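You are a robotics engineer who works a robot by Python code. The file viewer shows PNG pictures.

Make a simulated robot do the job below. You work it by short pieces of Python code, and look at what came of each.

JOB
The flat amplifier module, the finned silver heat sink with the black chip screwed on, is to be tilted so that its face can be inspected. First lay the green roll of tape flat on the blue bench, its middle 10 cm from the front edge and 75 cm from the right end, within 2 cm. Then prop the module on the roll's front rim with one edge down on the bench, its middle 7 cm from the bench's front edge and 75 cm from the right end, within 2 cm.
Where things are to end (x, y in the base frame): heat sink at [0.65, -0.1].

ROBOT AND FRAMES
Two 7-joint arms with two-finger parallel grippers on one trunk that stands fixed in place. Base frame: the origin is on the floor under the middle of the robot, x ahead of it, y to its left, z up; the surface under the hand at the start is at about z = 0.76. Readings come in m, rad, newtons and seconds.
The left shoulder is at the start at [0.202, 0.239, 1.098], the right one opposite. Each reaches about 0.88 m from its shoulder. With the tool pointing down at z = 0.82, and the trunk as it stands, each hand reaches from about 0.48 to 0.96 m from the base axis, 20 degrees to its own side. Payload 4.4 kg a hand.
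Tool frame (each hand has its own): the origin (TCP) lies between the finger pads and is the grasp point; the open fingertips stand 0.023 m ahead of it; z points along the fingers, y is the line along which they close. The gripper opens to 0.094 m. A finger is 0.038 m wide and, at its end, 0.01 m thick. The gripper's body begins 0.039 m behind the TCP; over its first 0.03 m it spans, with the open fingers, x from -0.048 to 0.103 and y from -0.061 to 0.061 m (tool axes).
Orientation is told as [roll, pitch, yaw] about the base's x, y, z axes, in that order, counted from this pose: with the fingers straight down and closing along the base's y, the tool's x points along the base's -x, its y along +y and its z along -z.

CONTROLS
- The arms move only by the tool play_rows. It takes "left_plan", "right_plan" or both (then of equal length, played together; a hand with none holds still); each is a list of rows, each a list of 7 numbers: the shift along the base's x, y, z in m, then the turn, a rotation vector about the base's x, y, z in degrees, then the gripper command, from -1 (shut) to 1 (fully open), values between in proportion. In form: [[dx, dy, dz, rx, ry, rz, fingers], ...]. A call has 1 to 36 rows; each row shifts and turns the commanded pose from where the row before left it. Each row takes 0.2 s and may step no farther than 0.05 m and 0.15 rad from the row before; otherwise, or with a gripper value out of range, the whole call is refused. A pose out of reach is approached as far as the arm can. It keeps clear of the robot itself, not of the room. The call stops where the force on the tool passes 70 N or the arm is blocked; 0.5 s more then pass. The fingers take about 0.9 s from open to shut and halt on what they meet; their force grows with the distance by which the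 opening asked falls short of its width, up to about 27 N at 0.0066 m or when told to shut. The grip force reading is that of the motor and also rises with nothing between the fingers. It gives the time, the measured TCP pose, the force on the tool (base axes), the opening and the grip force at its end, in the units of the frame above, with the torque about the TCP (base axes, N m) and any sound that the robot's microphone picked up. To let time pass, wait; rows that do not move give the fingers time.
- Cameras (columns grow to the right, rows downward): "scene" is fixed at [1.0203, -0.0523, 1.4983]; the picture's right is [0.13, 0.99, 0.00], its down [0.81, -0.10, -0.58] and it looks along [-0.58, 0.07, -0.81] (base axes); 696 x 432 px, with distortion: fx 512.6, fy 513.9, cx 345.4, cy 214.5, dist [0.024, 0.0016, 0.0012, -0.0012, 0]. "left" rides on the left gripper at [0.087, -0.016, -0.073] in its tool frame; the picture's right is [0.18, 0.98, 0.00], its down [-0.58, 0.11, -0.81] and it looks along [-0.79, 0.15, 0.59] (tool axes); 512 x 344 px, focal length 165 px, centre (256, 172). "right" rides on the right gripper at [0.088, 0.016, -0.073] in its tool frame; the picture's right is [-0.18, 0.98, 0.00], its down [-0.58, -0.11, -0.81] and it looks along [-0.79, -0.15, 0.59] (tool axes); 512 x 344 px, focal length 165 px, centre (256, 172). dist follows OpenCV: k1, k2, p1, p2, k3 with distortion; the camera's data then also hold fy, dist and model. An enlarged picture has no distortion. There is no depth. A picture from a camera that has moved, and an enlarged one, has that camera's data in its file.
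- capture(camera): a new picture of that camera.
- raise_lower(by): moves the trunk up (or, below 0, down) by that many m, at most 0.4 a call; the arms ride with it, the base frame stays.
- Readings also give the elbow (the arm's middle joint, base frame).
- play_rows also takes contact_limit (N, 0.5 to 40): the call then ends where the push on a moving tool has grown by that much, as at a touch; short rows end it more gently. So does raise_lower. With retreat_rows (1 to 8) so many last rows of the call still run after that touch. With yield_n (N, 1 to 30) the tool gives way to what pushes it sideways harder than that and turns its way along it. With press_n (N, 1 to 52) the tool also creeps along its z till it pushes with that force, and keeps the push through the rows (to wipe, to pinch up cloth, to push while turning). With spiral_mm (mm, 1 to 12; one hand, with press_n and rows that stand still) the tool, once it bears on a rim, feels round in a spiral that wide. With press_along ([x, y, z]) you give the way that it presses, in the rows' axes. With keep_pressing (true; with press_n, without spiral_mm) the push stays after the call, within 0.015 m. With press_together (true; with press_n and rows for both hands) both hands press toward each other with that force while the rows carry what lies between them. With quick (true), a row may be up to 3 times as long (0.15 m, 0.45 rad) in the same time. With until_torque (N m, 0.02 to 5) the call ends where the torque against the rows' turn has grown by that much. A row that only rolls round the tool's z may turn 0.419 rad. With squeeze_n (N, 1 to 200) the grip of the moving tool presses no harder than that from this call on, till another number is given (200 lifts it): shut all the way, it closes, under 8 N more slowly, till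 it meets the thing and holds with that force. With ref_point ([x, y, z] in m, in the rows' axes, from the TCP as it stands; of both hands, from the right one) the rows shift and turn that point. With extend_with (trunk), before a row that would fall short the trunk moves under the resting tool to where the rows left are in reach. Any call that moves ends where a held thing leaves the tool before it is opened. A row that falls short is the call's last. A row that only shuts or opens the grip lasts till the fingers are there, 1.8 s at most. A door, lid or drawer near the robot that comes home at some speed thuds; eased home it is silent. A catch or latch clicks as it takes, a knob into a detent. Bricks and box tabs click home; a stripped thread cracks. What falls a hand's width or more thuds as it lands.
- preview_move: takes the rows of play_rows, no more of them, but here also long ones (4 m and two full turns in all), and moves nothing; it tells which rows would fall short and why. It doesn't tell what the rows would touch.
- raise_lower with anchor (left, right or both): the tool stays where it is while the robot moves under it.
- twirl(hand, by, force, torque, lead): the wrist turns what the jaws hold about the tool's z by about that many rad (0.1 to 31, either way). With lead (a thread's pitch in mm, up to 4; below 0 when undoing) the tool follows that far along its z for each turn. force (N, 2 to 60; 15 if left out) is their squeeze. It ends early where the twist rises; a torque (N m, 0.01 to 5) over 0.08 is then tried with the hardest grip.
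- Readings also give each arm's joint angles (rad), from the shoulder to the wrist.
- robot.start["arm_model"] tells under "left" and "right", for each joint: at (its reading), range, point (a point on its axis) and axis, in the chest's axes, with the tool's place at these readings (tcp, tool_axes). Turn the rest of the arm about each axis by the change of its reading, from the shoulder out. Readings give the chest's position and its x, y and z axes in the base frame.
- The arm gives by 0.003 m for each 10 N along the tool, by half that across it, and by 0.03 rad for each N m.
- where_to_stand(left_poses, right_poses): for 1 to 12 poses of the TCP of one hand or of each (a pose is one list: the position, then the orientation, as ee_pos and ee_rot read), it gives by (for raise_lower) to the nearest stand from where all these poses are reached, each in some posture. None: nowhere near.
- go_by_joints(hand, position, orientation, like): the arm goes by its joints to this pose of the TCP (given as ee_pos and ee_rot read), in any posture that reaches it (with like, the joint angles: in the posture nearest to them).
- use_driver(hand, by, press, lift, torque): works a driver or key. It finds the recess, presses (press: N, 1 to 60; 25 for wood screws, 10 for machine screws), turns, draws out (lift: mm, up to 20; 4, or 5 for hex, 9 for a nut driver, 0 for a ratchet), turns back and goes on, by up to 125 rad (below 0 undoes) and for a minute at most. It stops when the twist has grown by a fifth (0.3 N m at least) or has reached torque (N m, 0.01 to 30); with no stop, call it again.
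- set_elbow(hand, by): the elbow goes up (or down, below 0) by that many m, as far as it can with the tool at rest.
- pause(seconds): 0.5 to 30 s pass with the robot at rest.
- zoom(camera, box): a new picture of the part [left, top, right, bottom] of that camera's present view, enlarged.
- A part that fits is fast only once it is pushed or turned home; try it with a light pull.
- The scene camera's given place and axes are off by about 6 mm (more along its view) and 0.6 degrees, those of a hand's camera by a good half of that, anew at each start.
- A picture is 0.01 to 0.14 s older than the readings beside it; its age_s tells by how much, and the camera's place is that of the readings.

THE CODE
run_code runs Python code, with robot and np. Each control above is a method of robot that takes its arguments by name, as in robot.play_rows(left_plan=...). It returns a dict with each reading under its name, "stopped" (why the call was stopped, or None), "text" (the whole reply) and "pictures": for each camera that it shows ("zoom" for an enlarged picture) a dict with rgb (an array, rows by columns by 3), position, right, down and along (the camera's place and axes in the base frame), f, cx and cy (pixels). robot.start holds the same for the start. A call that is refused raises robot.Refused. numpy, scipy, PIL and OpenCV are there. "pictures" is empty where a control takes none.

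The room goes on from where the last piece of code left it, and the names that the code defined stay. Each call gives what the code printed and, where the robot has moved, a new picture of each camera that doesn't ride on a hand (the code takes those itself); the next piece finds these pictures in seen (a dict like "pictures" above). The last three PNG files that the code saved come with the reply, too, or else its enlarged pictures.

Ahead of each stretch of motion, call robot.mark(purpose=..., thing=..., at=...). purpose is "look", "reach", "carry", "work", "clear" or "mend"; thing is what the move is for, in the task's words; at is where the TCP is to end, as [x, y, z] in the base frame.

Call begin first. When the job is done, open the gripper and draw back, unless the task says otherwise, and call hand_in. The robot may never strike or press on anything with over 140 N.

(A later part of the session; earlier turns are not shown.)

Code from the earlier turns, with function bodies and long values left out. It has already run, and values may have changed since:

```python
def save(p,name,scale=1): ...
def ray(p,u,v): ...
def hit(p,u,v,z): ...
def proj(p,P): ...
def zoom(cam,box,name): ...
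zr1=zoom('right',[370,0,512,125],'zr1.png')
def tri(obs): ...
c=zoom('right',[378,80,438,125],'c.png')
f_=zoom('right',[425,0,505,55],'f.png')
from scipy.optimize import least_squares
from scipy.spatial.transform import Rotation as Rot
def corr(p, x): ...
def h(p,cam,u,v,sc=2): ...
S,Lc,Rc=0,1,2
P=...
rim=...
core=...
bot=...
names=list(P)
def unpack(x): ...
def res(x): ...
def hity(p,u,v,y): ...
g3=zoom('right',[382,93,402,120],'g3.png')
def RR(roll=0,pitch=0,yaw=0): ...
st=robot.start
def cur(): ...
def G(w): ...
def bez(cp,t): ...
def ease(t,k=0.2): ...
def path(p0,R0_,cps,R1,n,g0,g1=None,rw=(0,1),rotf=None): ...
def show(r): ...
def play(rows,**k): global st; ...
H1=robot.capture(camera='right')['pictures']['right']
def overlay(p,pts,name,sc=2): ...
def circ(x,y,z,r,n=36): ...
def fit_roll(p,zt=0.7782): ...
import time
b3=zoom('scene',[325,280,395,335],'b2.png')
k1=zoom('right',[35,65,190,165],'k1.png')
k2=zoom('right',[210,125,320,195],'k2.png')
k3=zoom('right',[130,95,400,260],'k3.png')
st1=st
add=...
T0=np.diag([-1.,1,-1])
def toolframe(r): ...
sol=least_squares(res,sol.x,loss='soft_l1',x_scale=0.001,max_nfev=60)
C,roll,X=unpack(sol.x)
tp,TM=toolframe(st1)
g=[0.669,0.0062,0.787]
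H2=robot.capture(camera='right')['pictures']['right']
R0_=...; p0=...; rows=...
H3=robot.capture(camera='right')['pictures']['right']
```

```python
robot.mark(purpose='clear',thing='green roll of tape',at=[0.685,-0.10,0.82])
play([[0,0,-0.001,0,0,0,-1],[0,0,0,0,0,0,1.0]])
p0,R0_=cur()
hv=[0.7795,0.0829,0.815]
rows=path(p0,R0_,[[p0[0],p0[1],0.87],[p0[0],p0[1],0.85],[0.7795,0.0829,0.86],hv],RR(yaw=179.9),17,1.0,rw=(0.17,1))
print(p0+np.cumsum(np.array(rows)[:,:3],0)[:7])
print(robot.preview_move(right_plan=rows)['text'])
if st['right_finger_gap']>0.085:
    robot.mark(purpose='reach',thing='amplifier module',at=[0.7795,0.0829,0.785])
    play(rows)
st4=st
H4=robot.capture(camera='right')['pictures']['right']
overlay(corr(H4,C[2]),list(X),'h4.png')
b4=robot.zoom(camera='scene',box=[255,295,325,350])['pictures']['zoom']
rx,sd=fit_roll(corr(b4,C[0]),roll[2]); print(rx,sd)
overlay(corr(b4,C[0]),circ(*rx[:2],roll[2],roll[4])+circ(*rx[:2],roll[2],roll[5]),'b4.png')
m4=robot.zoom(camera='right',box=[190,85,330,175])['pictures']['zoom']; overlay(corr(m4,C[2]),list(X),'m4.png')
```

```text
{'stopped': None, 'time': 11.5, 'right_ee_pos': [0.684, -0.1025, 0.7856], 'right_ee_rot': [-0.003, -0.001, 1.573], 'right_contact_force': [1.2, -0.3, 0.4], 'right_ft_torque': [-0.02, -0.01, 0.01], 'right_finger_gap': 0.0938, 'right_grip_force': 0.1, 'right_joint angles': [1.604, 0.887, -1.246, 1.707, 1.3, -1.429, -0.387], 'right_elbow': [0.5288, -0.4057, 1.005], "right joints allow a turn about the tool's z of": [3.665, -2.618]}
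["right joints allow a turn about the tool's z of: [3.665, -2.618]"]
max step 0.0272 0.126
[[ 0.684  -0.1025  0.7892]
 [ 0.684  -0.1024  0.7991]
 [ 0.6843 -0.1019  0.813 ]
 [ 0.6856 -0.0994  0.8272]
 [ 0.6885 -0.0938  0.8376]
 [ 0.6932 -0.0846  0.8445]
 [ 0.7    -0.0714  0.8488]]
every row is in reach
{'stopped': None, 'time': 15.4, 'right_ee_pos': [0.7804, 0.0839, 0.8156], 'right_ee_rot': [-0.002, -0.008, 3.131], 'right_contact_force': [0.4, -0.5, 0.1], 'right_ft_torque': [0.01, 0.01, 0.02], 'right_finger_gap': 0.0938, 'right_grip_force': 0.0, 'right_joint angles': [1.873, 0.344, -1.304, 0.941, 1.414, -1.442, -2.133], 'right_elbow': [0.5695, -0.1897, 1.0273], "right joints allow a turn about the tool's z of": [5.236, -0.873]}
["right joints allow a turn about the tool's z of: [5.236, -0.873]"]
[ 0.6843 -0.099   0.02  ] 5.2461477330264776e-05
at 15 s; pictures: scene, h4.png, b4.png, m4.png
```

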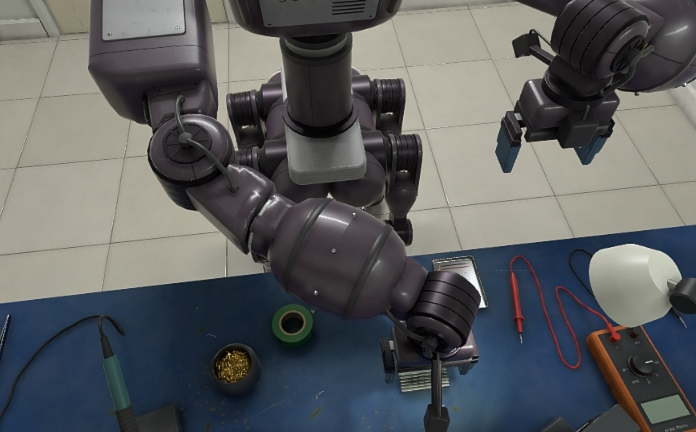

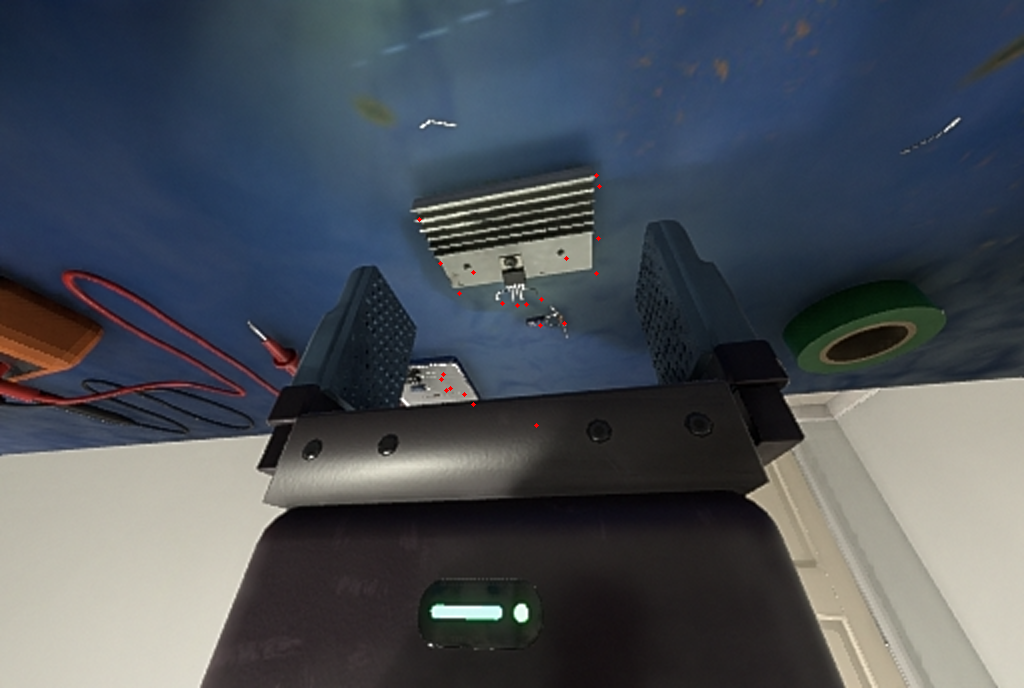

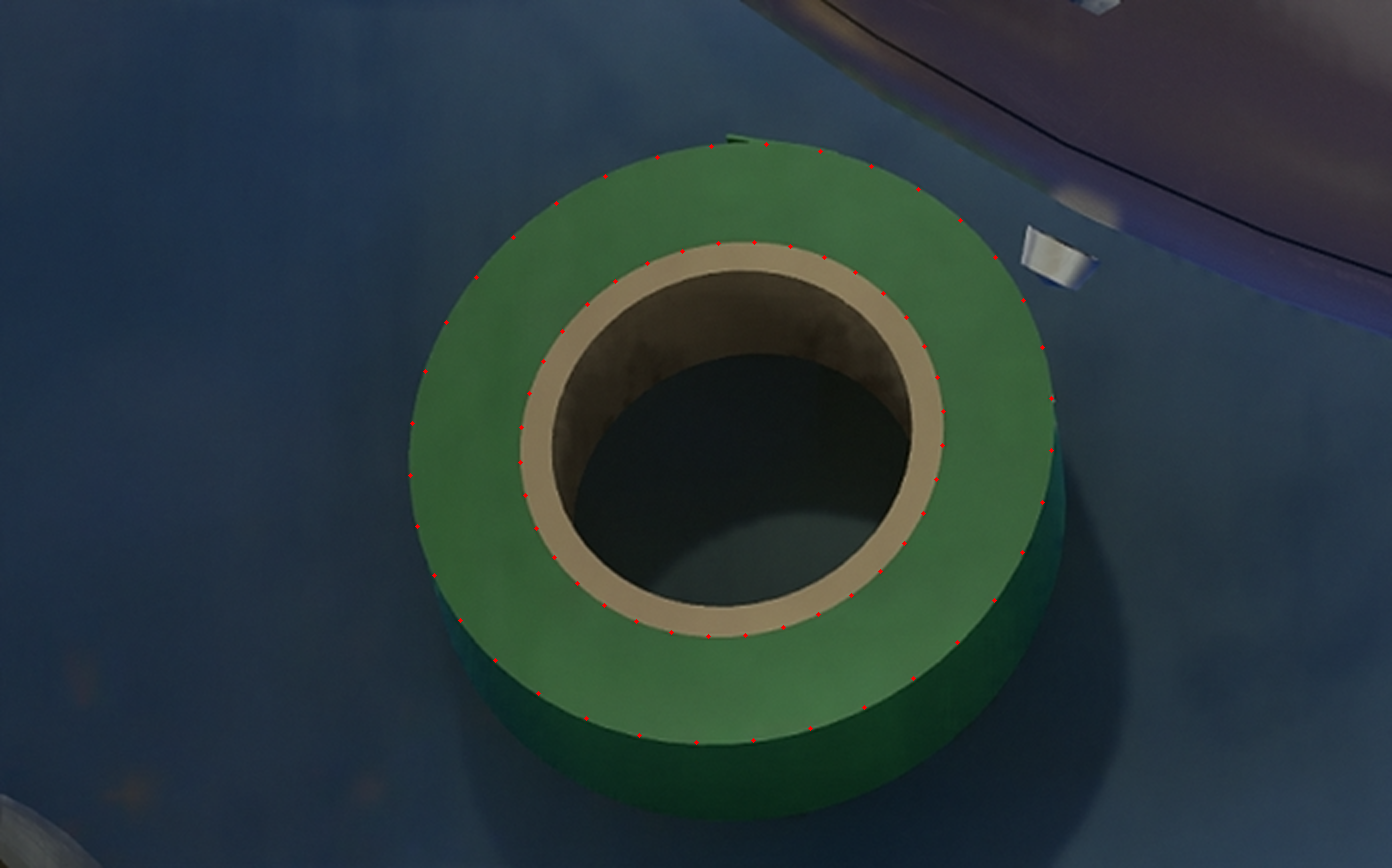

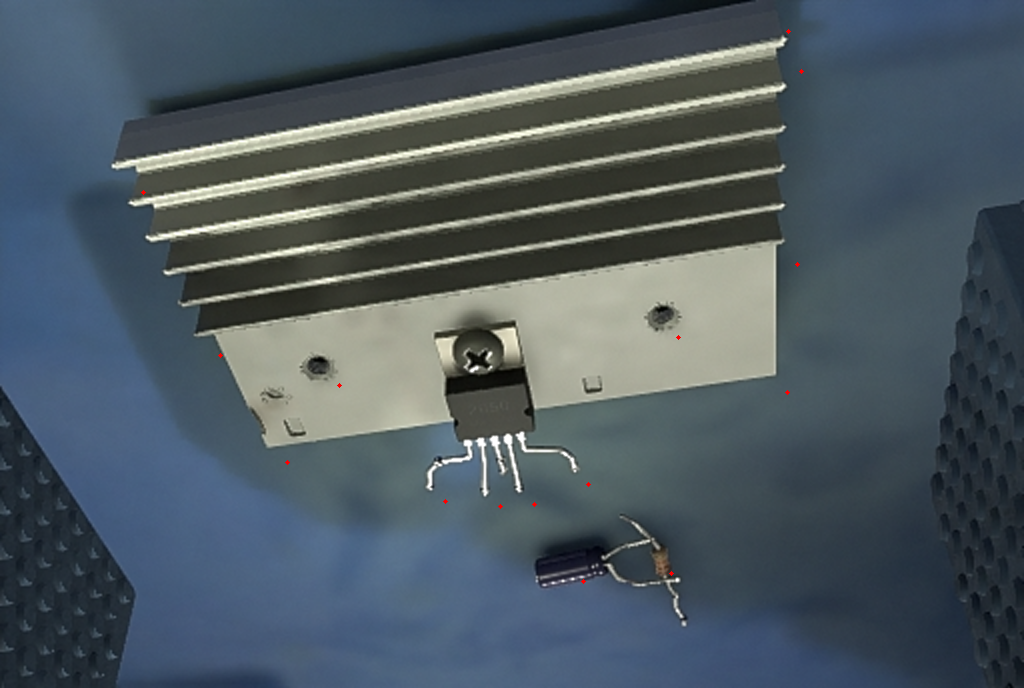

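```python
add={'c1':(775,375),'c2':(267,447),'h1':(662,317),'h2':(318,367),'f1a':(783,240),'f1b':(195,335),'f6a':(786,40),'f6b':(112,165),
'l1':(576,470),'l2':(519,490),'l4':(485,494),'l5':(430,488),'cap':(570,567),'res':(661,562)}
for n,(u,v) in add.items(): P[n].append(h(m4,Rc,u,v))
views={id(c):0,id(zr1):0,id(f_):0,id(k1):1,id(k2):1,id(m4):2}
NV=3
tp,TM=toolframe(st1)
fing=[((233,172),(1,-1)),((309,292),(-1,-1)),((719,97),(1,1))]
def res2(x):
    V=x[:6*NV].reshape(NV,6); fw,fg=x[6*NV:6*NV+2]
    C,(rx_,ry_,zt,zb,R,Ri),X=unpack(x[6*NV+2:]); r=[]
    for i,sg in enumerate([1,0.55,0.55]):
        r+=list(C[i,:3]/(np.array([0.004,0.004,0.007])*sg))+list(C[i,3:]/(np.radians(0.45)*sg))
    r+=list((V[:,:3]/0.0006).ravel())+list((V[:,3:]/0.002).ravel())
    cache={}
    def cam_(p,cam):
        if id(p) not in cache:
            q=corr(p,C[cam]+(V[views[id(p)]] if id(p) in views else 0)); cache[id(p)]=q
        return cache[id(p)]
    for n,Xp in zip(names,X):
        for p,cam,u,v in P[n]: r+=list((proj(cam_(p,cam),Xp)-[u,v])/(2 if n in('cap','res') else 0.8))
    for lst,z,rad in ((rim,zt,R),(core,zt,Ri),(bot,zb,R)):
        for p,cam,u,v in lst:
            w=hit(cam_(p,cam),u,v,z); r.append((np.hypot(w[0]-rx_,w[1]-ry_)-rad)/0.0004)
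    r.append((zb-0.76)/0.003)
    I=names.index
    for m,n in (('c1','c2'),('c1','h1'),('c1','h2'),('f1a','f1b'),('f1a','f6a'),('f1a','f6b')): r.append((X[I(m),2]-X[I(n),2])/0.0003)
    q=corr(k3,C[2])
    for (u,v),(sx,sy) in fing: r+=list((proj(q,tp+TM@[sx*fw,sy*fg,0.023])-[u/2-.25,v/2-.25])/1.5)
    r+=[(fw-0.0185)/0.0007,(fg-0.0442)/0.0007]
    return np.array(r)
sol2=least_squares(res2,np.r_[np.zeros(6*NV),0.0185,0.0442,sol.x],x_scale=0.001,max_nfev=40)
V=sol2.x[:6*NV].reshape(NV,6); C,roll,X=unpack(sol2.x[6*NV+2:])
print(sol2.cost,sol2.x[6*NV:6*NV+2]); print(V); print(C[:,:3],np.degrees(C[:,3:])); print('roll',roll)
for n,Xp in zip(names[:13],X): print(n,Xp)
print(fit_roll(corr(b4,C[0]),roll[2]),fit_roll(corr(b3,C[0]),roll[2]))
cc=corr(g3,C[2]+V[0])
for q in [(488,131),(428,254),(394,322),(352,406),(311,488),(541,101),(553,113),(311,558),(345,603)]:
    print(q,hity(cc,q[0]/2-.25,q[1]/2-.25,X[0,1]))
```

```text
29.44088213172163 [0.0185 0.0446]
[[ 0.0002 -0.0001 -0.0004  0.0004  0.0008 -0.0002]
 [-0.0008 -0.0001 -0.0002  0.     -0.0004 -0.0006]
 [-0.     -0.0001  0.0005  0.0003 -0.0005 -0.0002]]
[[-0.0014 -0.0048 -0.0087]
 [ 0.0003  0.0003 -0.0007]
 [-0.0003 -0.     -0.0004]] [[ 0.5244 -0.3796  0.0322]
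 [ 0.0451  0.0828  0.0155]
 [ 0.0854  0.1843 -0.2244]]
roll [0.6407 0.1004 0.7786 0.7592 0.0308 0.0204]
c1 [0.7591 0.0502 0.7658]
c2 [0.7591 0.1193 0.766 ]
h1 [0.7712 0.0638 0.766 ]
h2 [0.7714 0.108  0.7659]
f1a [0.7834 0.0501 0.7711]
f1b [0.7831 0.1194 0.7711]
f6a [0.8062 0.0501 0.7712]
f6b [0.8058 0.1195 0.771 ]
bb [0.8066 0.0504 0.7641]
l1 [0.7496 0.0778 0.7687]
l2 [0.7471 0.086  0.7687]
l4 [0.7475 0.0908 0.7688]
l5 [0.7499 0.0983 0.7688]
(array([ 0.6859, -0.0979,  0.0201]), np.float64(5.237683090300317e-05)) (array([0.6702, 0.0076, 0.02  ]), np.float64(5.9683363373449465e-05))
(488, 131) [0.7647 0.0502 0.7595]
(428, 254) [0.7766 0.0502 0.7596]
(394, 322) [0.7836 0.0502 0.7596]
(352, 406) [0.7924 0.0502 0.7596]
(311, 488) [0.8014 0.0502 0.7596]
(541, 101) [0.7593 0.0502 0.7639]
(553, 113) [0.7592 0.0502 0.766 ]
(311, 558) [0.8061 0.0502 0.764 ]
(345, 603) [0.8061 0.0502 0.7712]
at 15 s; pictures: none, as the robot has not moved
```

```python
p0,R0_=cur()
g=[0.7808,0.0848,0.785]
robot.mark(purpose='reach',thing='amplifier module',at=g)
rows=path(p0,R0_,[g],RR(yaw=180.1),4,1.0,G(0.084))
play(rows,contact_limit=5)
st5=st
m5=robot.zoom(camera='right',box=[170,100,350,200])['pictures']['zoom']; overlay(corr(m5,C[2]),list(X),'m5.png')
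```

```text
max step 0.0096 0.004
{'stopped': None, 'time': 17.2, 'right_ee_pos': [0.7818, 0.0839, 0.7845], 'right_ee_rot': [-0.001, 0.003, -3.135], 'right_contact_force': [-0.9, -0.8, 0.1], 'right_ft_torque': [0.0, -0.01, 0.0], 'right_finger_gap': 0.083, 'right_grip_force': 0.0, 'right_joint angles': [1.836, 0.314, -1.314, 0.895, 1.382, -1.398, -2.169], 'right_elbow': [0.5622, -0.1796, 1.0134], "right joints allow a turn about the tool's z of": [5.236, -0.698]}
["right joints allow a turn about the tool's z of: [5.236, -0.698]"]
at 17 s; pictures: scene, m5.png
```

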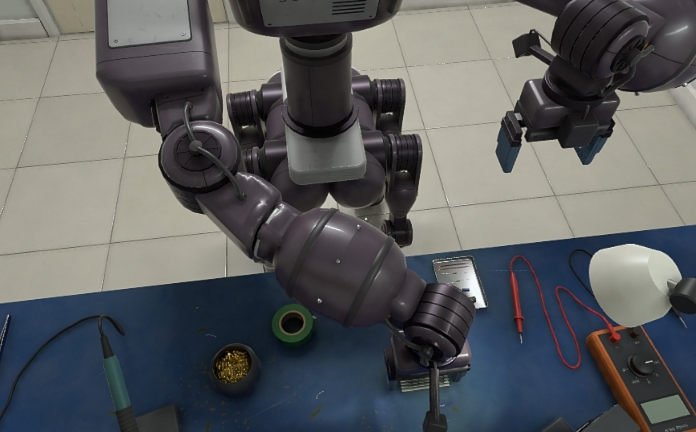

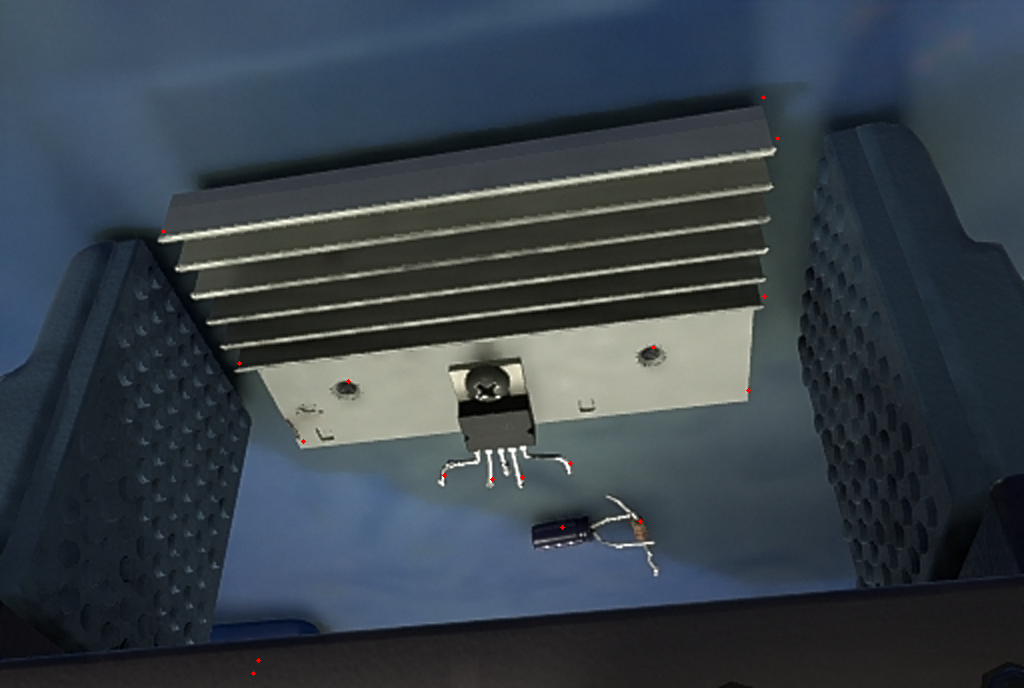

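```python
play([[0,0,0,0,0,0,-1]],squeeze_n=15)
st6=st
m6=zoom('right',[170,100,350,200],'m6.png'); save(m6,'m6.png',2)
b6=robot.zoom(camera='scene',box=[255,295,325,350])['pictures']['zoom']
print(fit_roll(corr(b6,C[0]),roll[2]))
```

```text
{'stopped': None, 'time': 18.6, 'right_ee_pos': [0.7818, 0.0838, 0.7842], 'right_ee_rot': [-0.001, 0.002, -3.135], 'right_contact_force': [0.1, 0.0, 0.5], 'right_mean force': [-0.13, 0.1, -0.06], 'right_ft_torque': [-0.01, 0.0, 0.01], 'right_finger_gap': 0.0688, 'right_grip_force': 13.4, 'right_joint angles': [1.836, 0.314, -1.314, 0.895, 1.382, -1.398, -2.169], 'right_elbow': [0.567, -0.1801, 1.0111], "right joints allow a turn about the tool's z of": [5.236, -0.698]}
["right joints allow a turn about the tool's z of: [5.236, -0.698]"]
(array([ 0.6859, -0.0979,  0.0201]), np.float64(5.58777096198709e-05))
at 19 s; pictures: scene, m6.png
```

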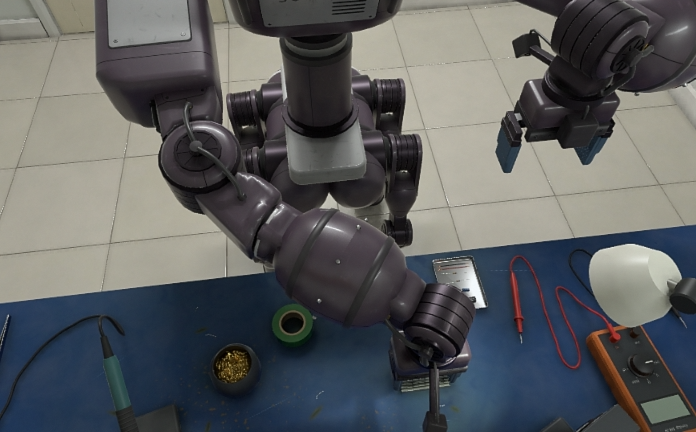

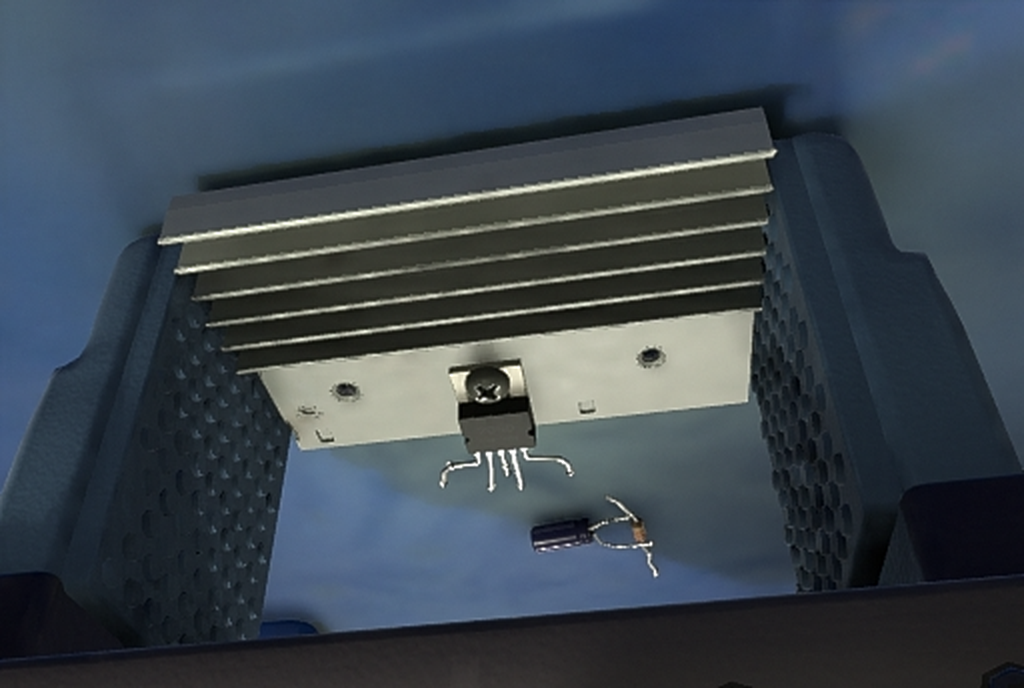

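```python
ZB=0.7595
Rm=Rot.from_euler('z',180.15,degrees=True).as_matrix(); Om=np.array([0.8018,0.0848,ZB])
MP={n:Rm.T@(X[names.index(n)]-Om) for n in names[:13]}
def pnp(cam,obs,O0,Rm0):
    def f(x):
        Rr=Rot.from_rotvec(x[3:]).as_matrix()@Rm0
        return np.concatenate([proj(cam,O0+x[:3]+Rr@MP[n])-(np.array(q)/2-.25) for n,q in obs.items()])
    s_=least_squares(f,np.zeros(6),x_scale=0.001); print('rms',np.std(s_.fun),s_.x[:3],np.degrees(s_.x[3:]))
    return O0+s_.x[:3],Rot.from_rotvec(s_.x[3:]).as_matrix()@Rm0
obs6={'c1':(748,402),'c2':(301,450),'h1':(651,357),'h2':(346,391),'f1a':(762,307),'f1b':(236,373),'f6a':(776,152),'f6b':(159,242),'bb':(761,108),'l1':(571,475),'l2':(521,488),'l4':(491,489),'l5':(443,486)}
Ow,Rw=pnp(corr(m6,C[2]),obs6,Om,Rm)
tp6,TM6=toolframe(st6); Ot=TM6.T@(Ow-tp6); Rt=TM6.T@Rw; print('in tool',Ot,Rt)
print('by world',TM6.T@(Om-tp6))
th=31.0
Rgoal=RR(pitch=-th).as_matrix(); Ogoal=np.array([0.6280,-0.0985,ZB])
TMg=Rgoal@Rt.T; tpg=Ogoal-TMg@Ot; Rg=Rot.from_matrix(TMg@T0); print(tpg,Rg.as_euler('xyz',degrees=True))
for sx in (1,-1): print('finger corner',tpg+TMg@[sx*0.019,0.04,0.023])
p0,R0_=cur(); e0=R0_.as_euler('xyz',degrees=True); e0[2]%=360; e1=Rg.as_euler('xyz',degrees=True)
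def rotf(t):
    k=ease((t-0.35)/0.65,0.25)
    return RR(e0[0]+(e1[0]-e0[0])*t,e0[1]+(e1[1]-e0[1])*k,e0[2]+(e1[2]-e0[2])*t)
hv=tpg+[0,0,0.010]
rows=path(p0,R0_,[p0+[0,0,0.085],p0+[-0.04,-0.05,0.05],hv+[0,0,0.03],hv+[0,0,0.04],hv],Rg,28,-1,rw=(0.05,0.98),rotf=rotf)
print((p0+np.cumsum(np.array(rows)[:,:3],0))[::3])
print(robot.preview_move(right_plan=rows)['text'])
```

```text
rms 0.349434915521824 [-0.0004  0.0003  0.0012] [-0.3711  0.345   0.2098]
in tool [ 0.0196 -0.0011  0.0235] [[-1.     -0.0003  0.0081]
 [-0.0003  1.     -0.0074]
 [-0.008  -0.0075 -0.9999]]
by world [ 0.02   -0.0008  0.0247]
[ 0.6329 -0.0972  0.7897] [ -0.4363 -30.5387   0.0186]
finger corner [ 0.6284 -0.0573  0.76  ]
finger corner [ 0.6611 -0.0573  0.7793]
max step 0.0183 0.146
[[ 0.7818  0.0838  0.7859]
 [ 0.7801  0.0817  0.8068]
 [ 0.767   0.0655  0.8306]
 [ 0.7402  0.0328  0.8383]
 [ 0.7064 -0.0084  0.8375]
 [ 0.6733 -0.0484  0.8339]
 [ 0.6484 -0.0785  0.8288]
 [ 0.6355 -0.094   0.8198]
 [ 0.633  -0.0971  0.8063]
 [ 0.6329 -0.0972  0.7997]]
every row is in reach
at 19 s; pictures: scene
```

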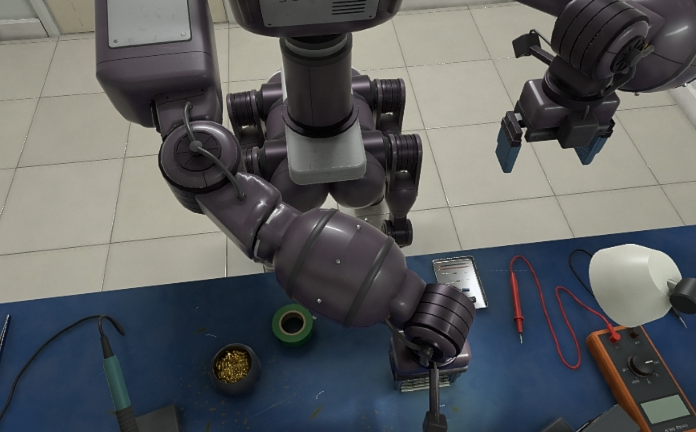

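```python
Ot=np.array([0.0198,-0.0005,0.0241]); Rt=np.diag([-1.,1,-1])
TMg=Rgoal@Rt.T; tpg=Ogoal-TMg@Ot; Rg=Rot.from_matrix(TMg@T0); e1=Rg.as_euler('xyz',degrees=True); print(tpg,e1)
hv=tpg+[0,0,0.010]
rows=path(p0,R0_,[p0+[0,0,0.085],p0+[-0.04,-0.05,0.05],hv+[0,0,0.03],hv+[0,0,0.04],hv],Rg,28,-1,rw=(0.05,0.98),rotf=rotf)
robot.mark(purpose='carry',thing='amplifier module',at=[float(v) for v in tpg])
play(rows)
st7=st
m7=zoom('right',[170,100,350,200],'m7.png')
tp7,TM7=toolframe(st7)
mp=[tp7+TM7@(Ot+Rt@MP[n]) for n in MP]
rc=circ(0.6859,-0.0979,roll[2],roll[4])+circ(0.6859,-0.0979,roll[2],roll[5])
overlay(corr(m7,C[2]),mp+rc,'m7.png')
b7=robot.zoom(camera='scene',box=[240,270,340,350])['pictures']['zoom']; overlay(corr(b7,C[0]),mp+rc,'b7.png')
l7=robot.zoom(camera='left',box=[0,0,70,55])['pictures']['zoom']; overlay(corr(l7,C[1]),mp+rc,'l7.png')
```

```text
[ 0.6326 -0.098   0.7904] [  0. -31.   0.]
max step 0.0183 0.146
{'stopped': None, 'time': 24.6, 'right_ee_pos': [0.6318, -0.0972, 0.8018], 'right_ee_rot': [0.003, -0.536, 0.002], 'right_contact_force': [0.8, -0.4, -0.9], 'right_ft_torque': [0.03, 0.01, 0.02], 'right_finger_gap': 0.0687, 'right_grip_force': 13.2, 'right_joint angles': [1.295, 0.88, -1.03, 2.122, 0.555, -1.567, 1.4], 'right_elbow': [0.4742, -0.4366, 0.9267], "right joints allow a turn about the tool's z of": [2.793, -5.585]}
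["right joints allow a turn about the tool's z of: [2.793, -5.585]"]
at 25 s; pictures: scene, m7.png, b7.png, l7.png
```

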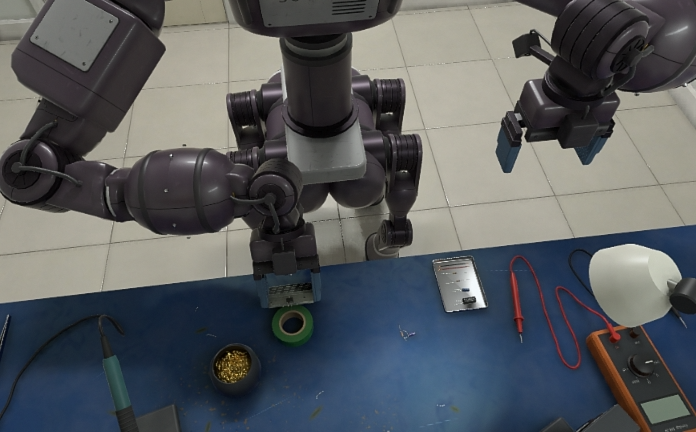

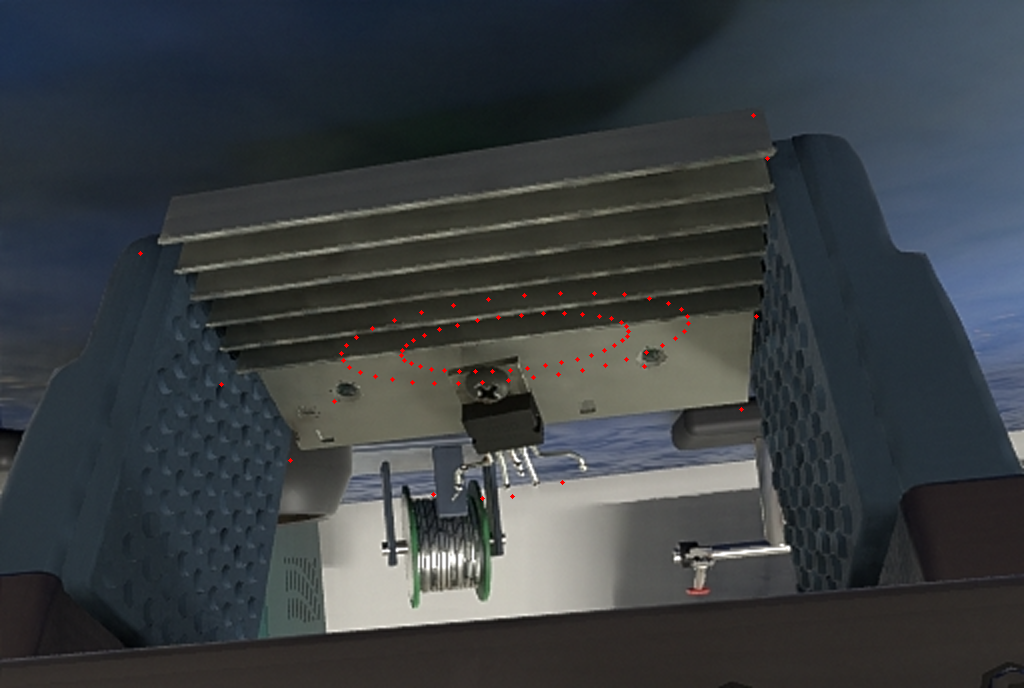

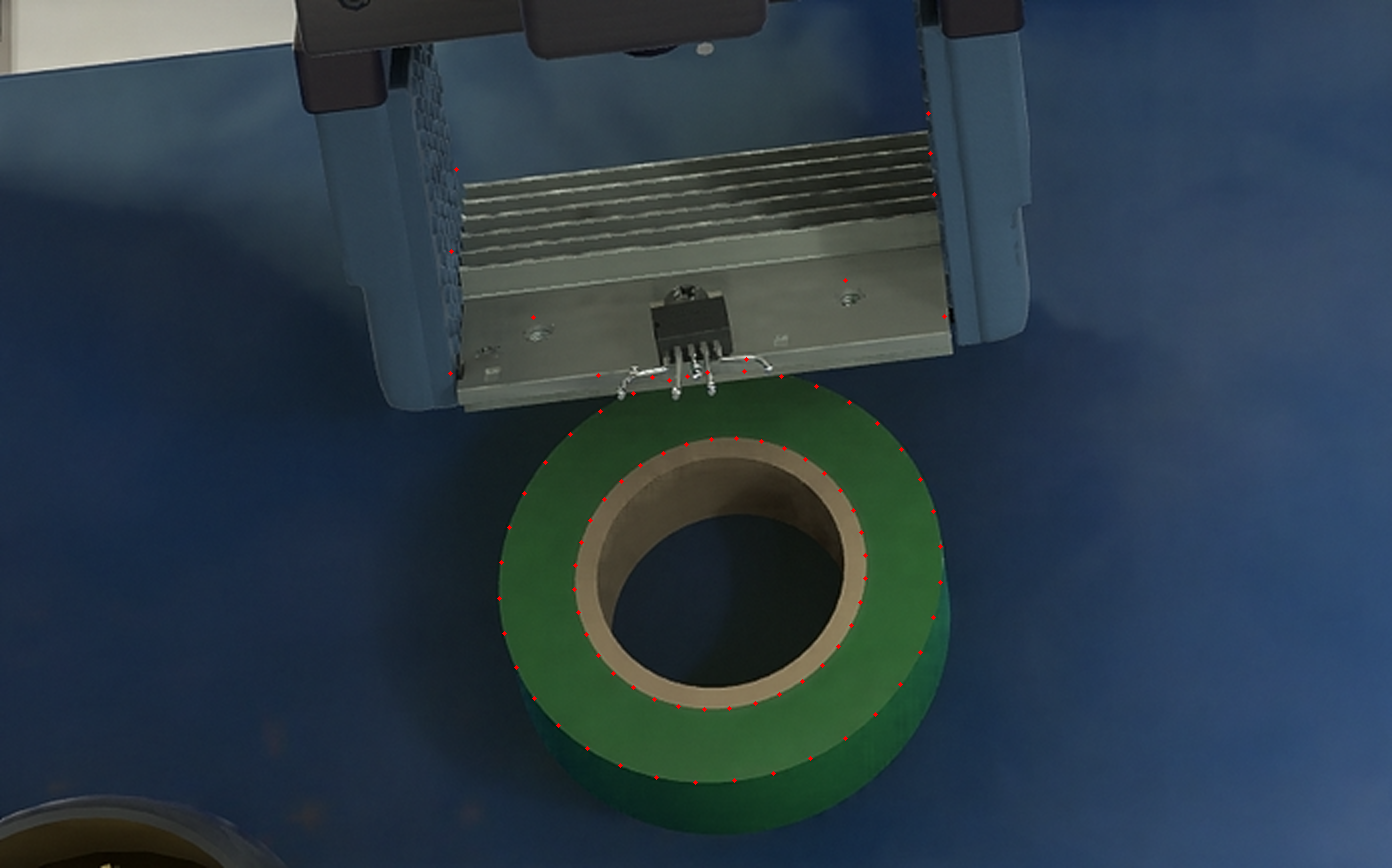

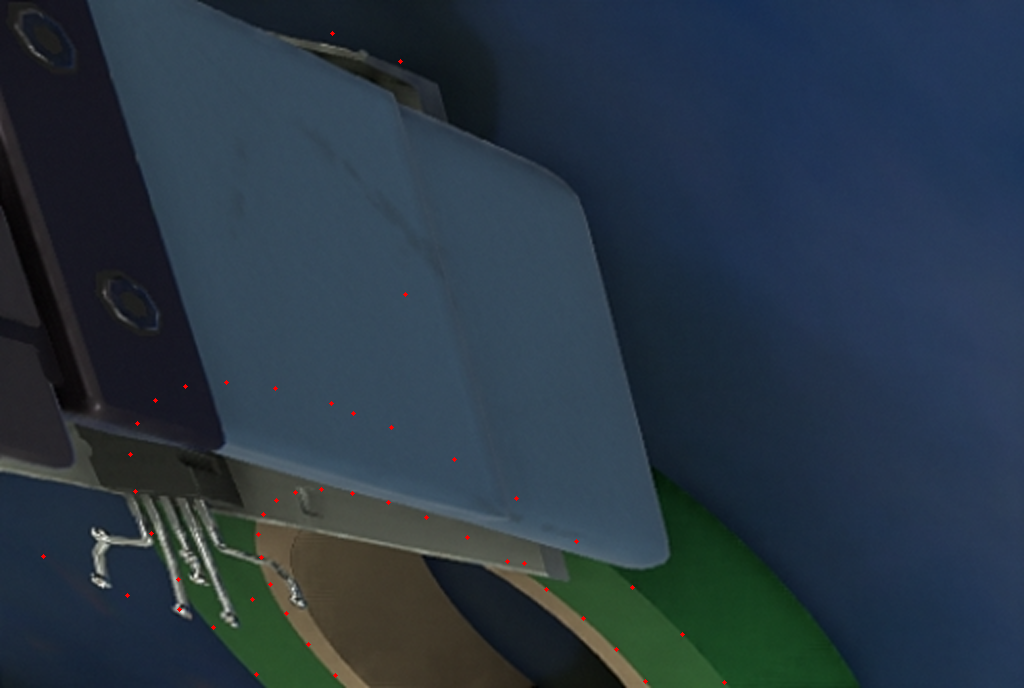

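```python
q1=robot.zoom(camera='right',box=[235,150,290,190]); print(q1.get('time')); q1=q1['pictures']['zoom']; save(q1,'q1.png',2)
time.sleep(2)
q2=robot.zoom(camera='right',box=[235,150,290,190]); print(q2.get('time')); q2=q2['pictures']['zoom']; save(q2,'q2.png',2)
q3=robot.zoom(camera='scene',box=[262,275,322,315])['pictures']['zoom']; save(q3,'q3.png',2)
```

```text
None
None
at 25 s; pictures: q1.png, q2.png, q3.png
```

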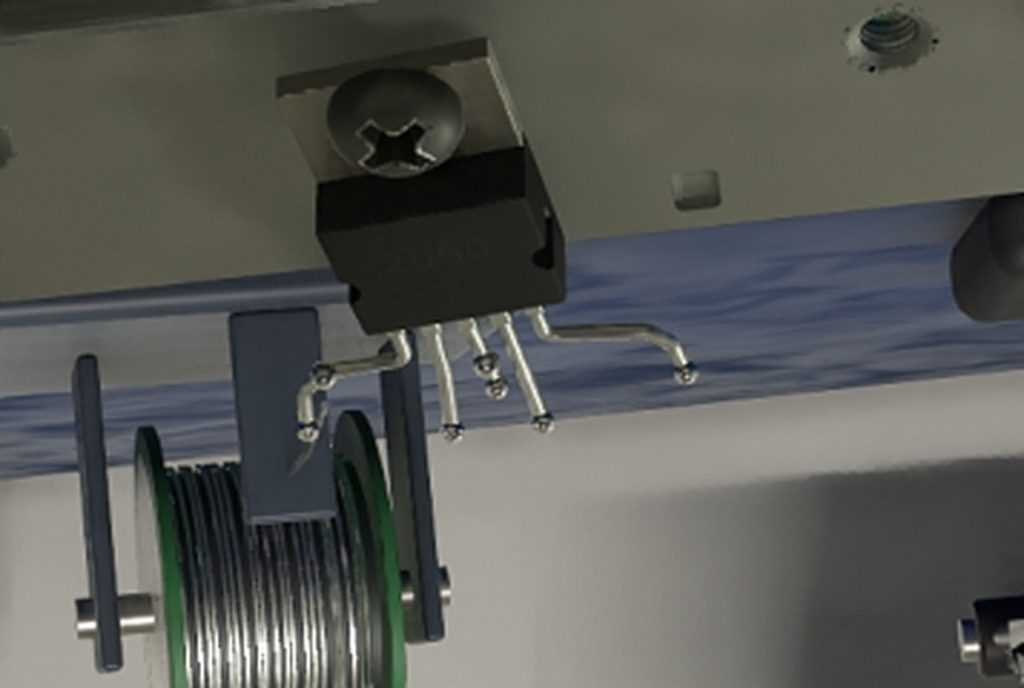

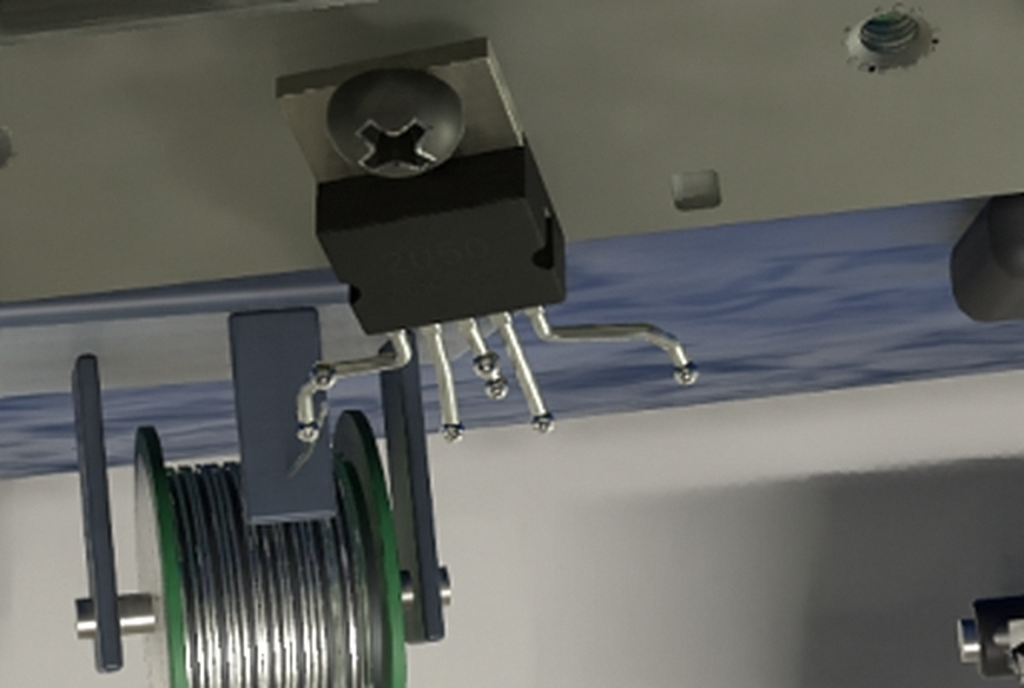

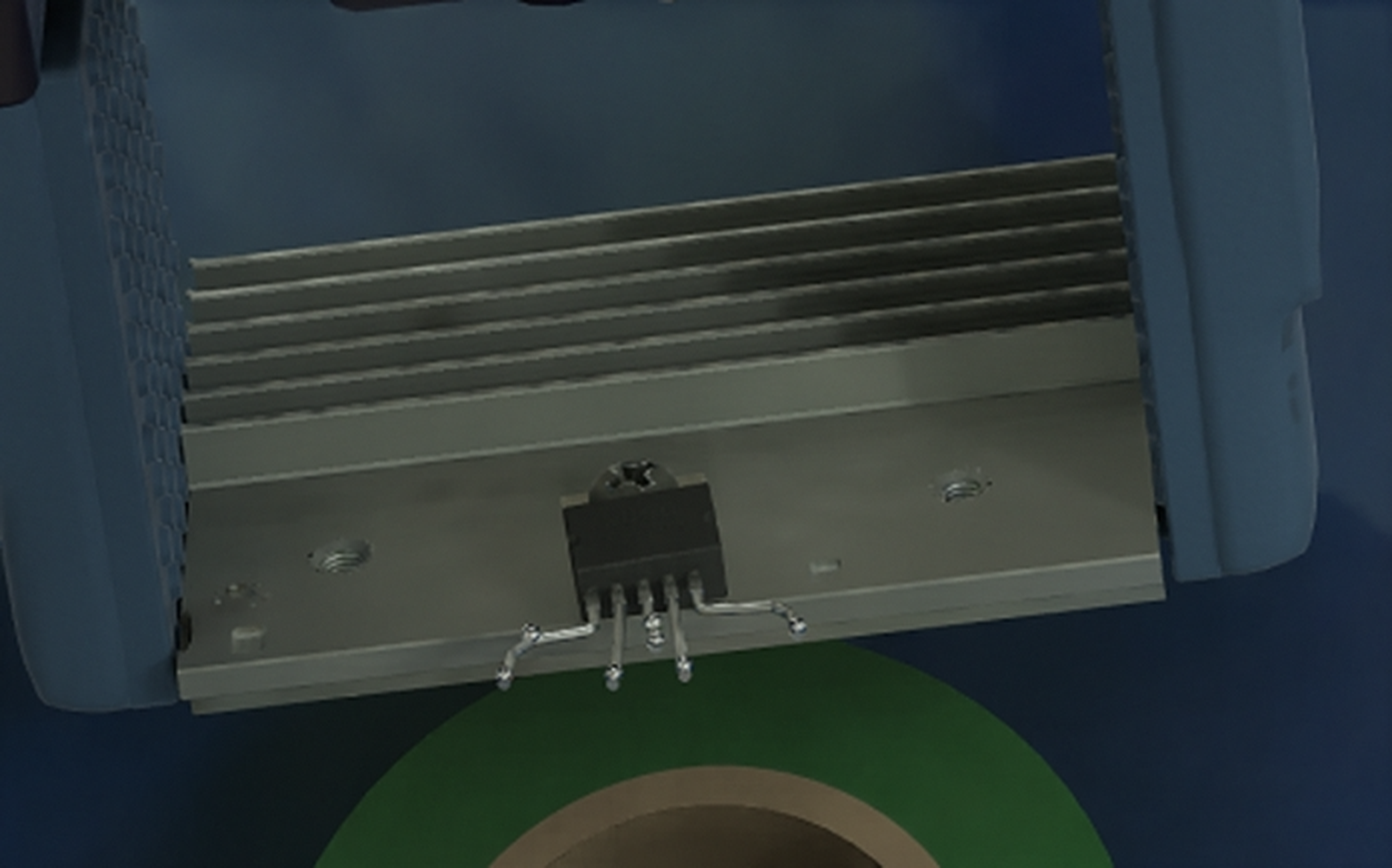

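```python
st=robot.pause(seconds=3); show(st); st7=st
q4=robot.zoom(camera='right',box=[235,150,290,190])['pictures']['zoom']; save(q4,'q4.png',2)
q5=robot.zoom(camera='scene',box=[262,275,322,315])['pictures']['zoom']; save(q5,'q5.png',2)
q6=robot.zoom(camera='left',box=[0,0,70,55])['pictures']['zoom']; save(q6,'q6.png',2)
```

```text
{'stopped': None, 'time': 27.6, 'right_ee_pos': [0.6318, -0.0973, 0.8017], 'right_ee_rot': [0.003, -0.536, 0.002], 'right_contact_force': [0.7, -0.8, -0.1], 'right_mean force': [-0.1, 0.08, -0.31], 'right_ft_torque': [0.01, 0.02, -0.01], 'right_finger_gap': 0.0687, 'right_grip_force': 13.2, 'right_joint angles': [1.295, 0.88, -1.03, 2.122, 0.557, -1.567, 1.4], 'right_elbow': [0.4688, -0.4356, 0.9257]}
[]
at 28 s; pictures: scene, q4.png, q5.png, q6.png
```

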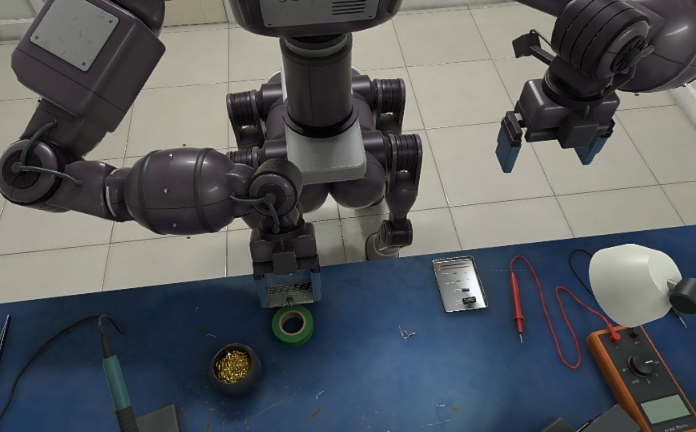

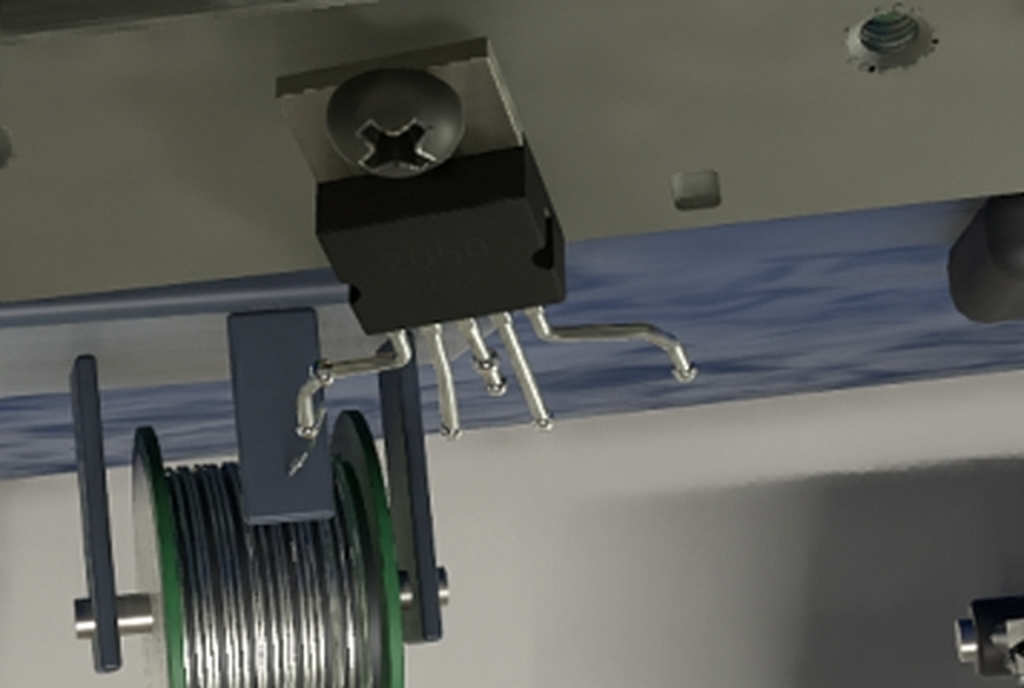

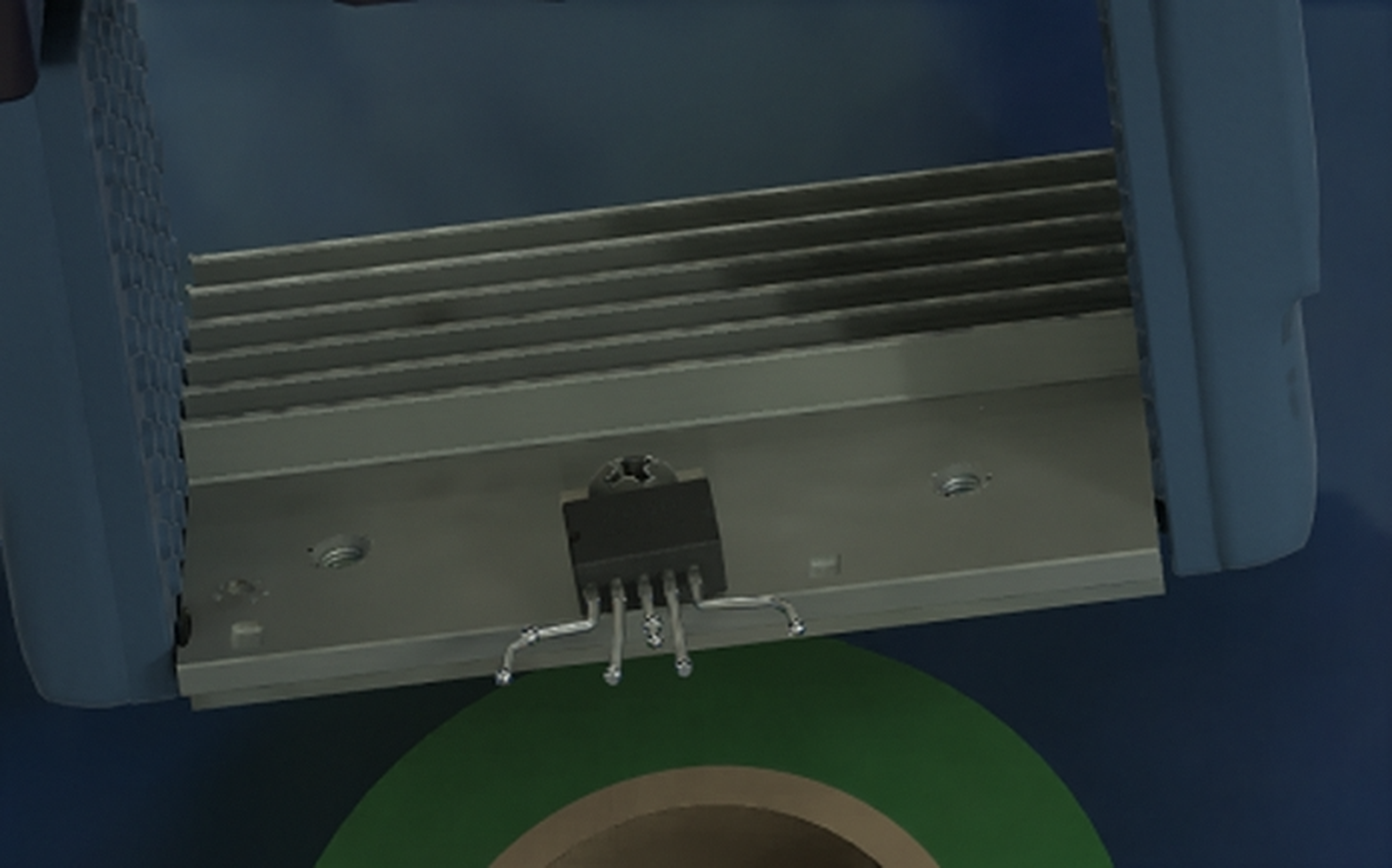

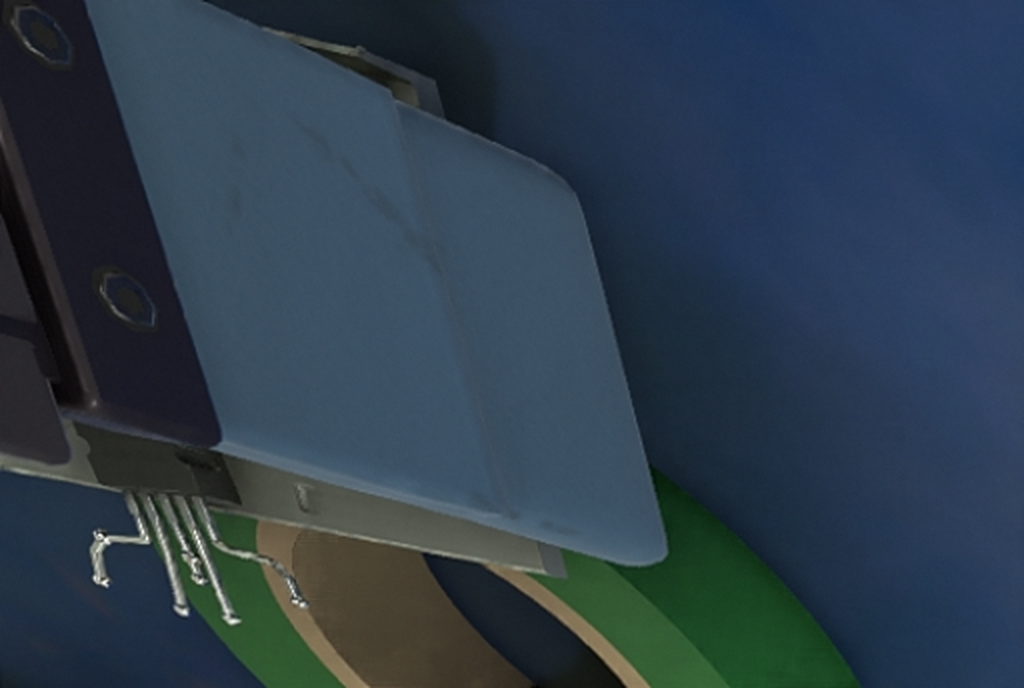

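```python
def pnp2(lst,O0,Rm0,w=1.0):
    def f(x):
        Rr=Rot.from_rotvec(x[3:]).as_matrix()@Rm0
        return np.concatenate([proj(cam,O0+x[:3]+Rr@MP[n])-(np.array(q)/2-.25) for cam,obs in lst for n,q in obs.items()]+[w*x[3:]/0.005])
    s_=least_squares(f,np.zeros(6),x_scale=0.001); print('rms',np.std(s_.fun),s_.x[:3],np.degrees(s_.x[3:]))
    return O0+s_.x[:3],Rot.from_rotvec(s_.x[3:]).as_matrix()@Rm0
tp7,TM7=toolframe(st7)
o5={'c2':(180,667),'c1':(1157,548),'h2':(340,551),'h1':(960,483),'f1b':(181,427),'f1a':(1130,312),'f6b':(191,260),'f6a':(1113,153)}
o6={'c1':(547,573),'f6a':(360,48),'bb':(436,80)}
O7,R7=pnp2([(corr(q5,C[0]),o5),(corr(q6,C[1]),o6)],tp7+TM7@Ot,TM7@Rt)
print(O7,Rot.from_matrix(R7).as_euler('xyz',degrees=True),'kin',tp7+TM7@Ot)
for q in [(616,565),(680,630),(724,684)]:
    w=hit(corr(q6,C[1]),q[0]/2-.25,q[1]/2-.25,roll[2]); print(w,np.hypot(w[0]-0.6859,w[1]+0.0979))
print(corr(m7,C[2])['position'],TM7.T@(m7['position']-tp7),TM6.T@(m6['position']-tp6))
```

```text
rms 2.0541817836107215 [ 0.0017  0.0005 -0.002 ] [-0.053  -0.4854  0.1467]
[ 0.6288 -0.0973  0.7689] [  0.1081 -31.1957   0.2941] kin [ 0.6271 -0.0977  0.7709]
[ 0.6682 -0.0714  0.7786] 0.03190471837549929
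[ 0.6748 -0.0688  0.7786] 0.031140619676291382
[ 0.6809 -0.0677  0.7786] 0.03057015211996788
[ 0.5208 -0.0808  0.8181] [ 0.0866  0.0172 -0.0705] [ 0.0877  0.0152 -0.0731]
at 28 s; pictures: none, as the robot has not moved
```

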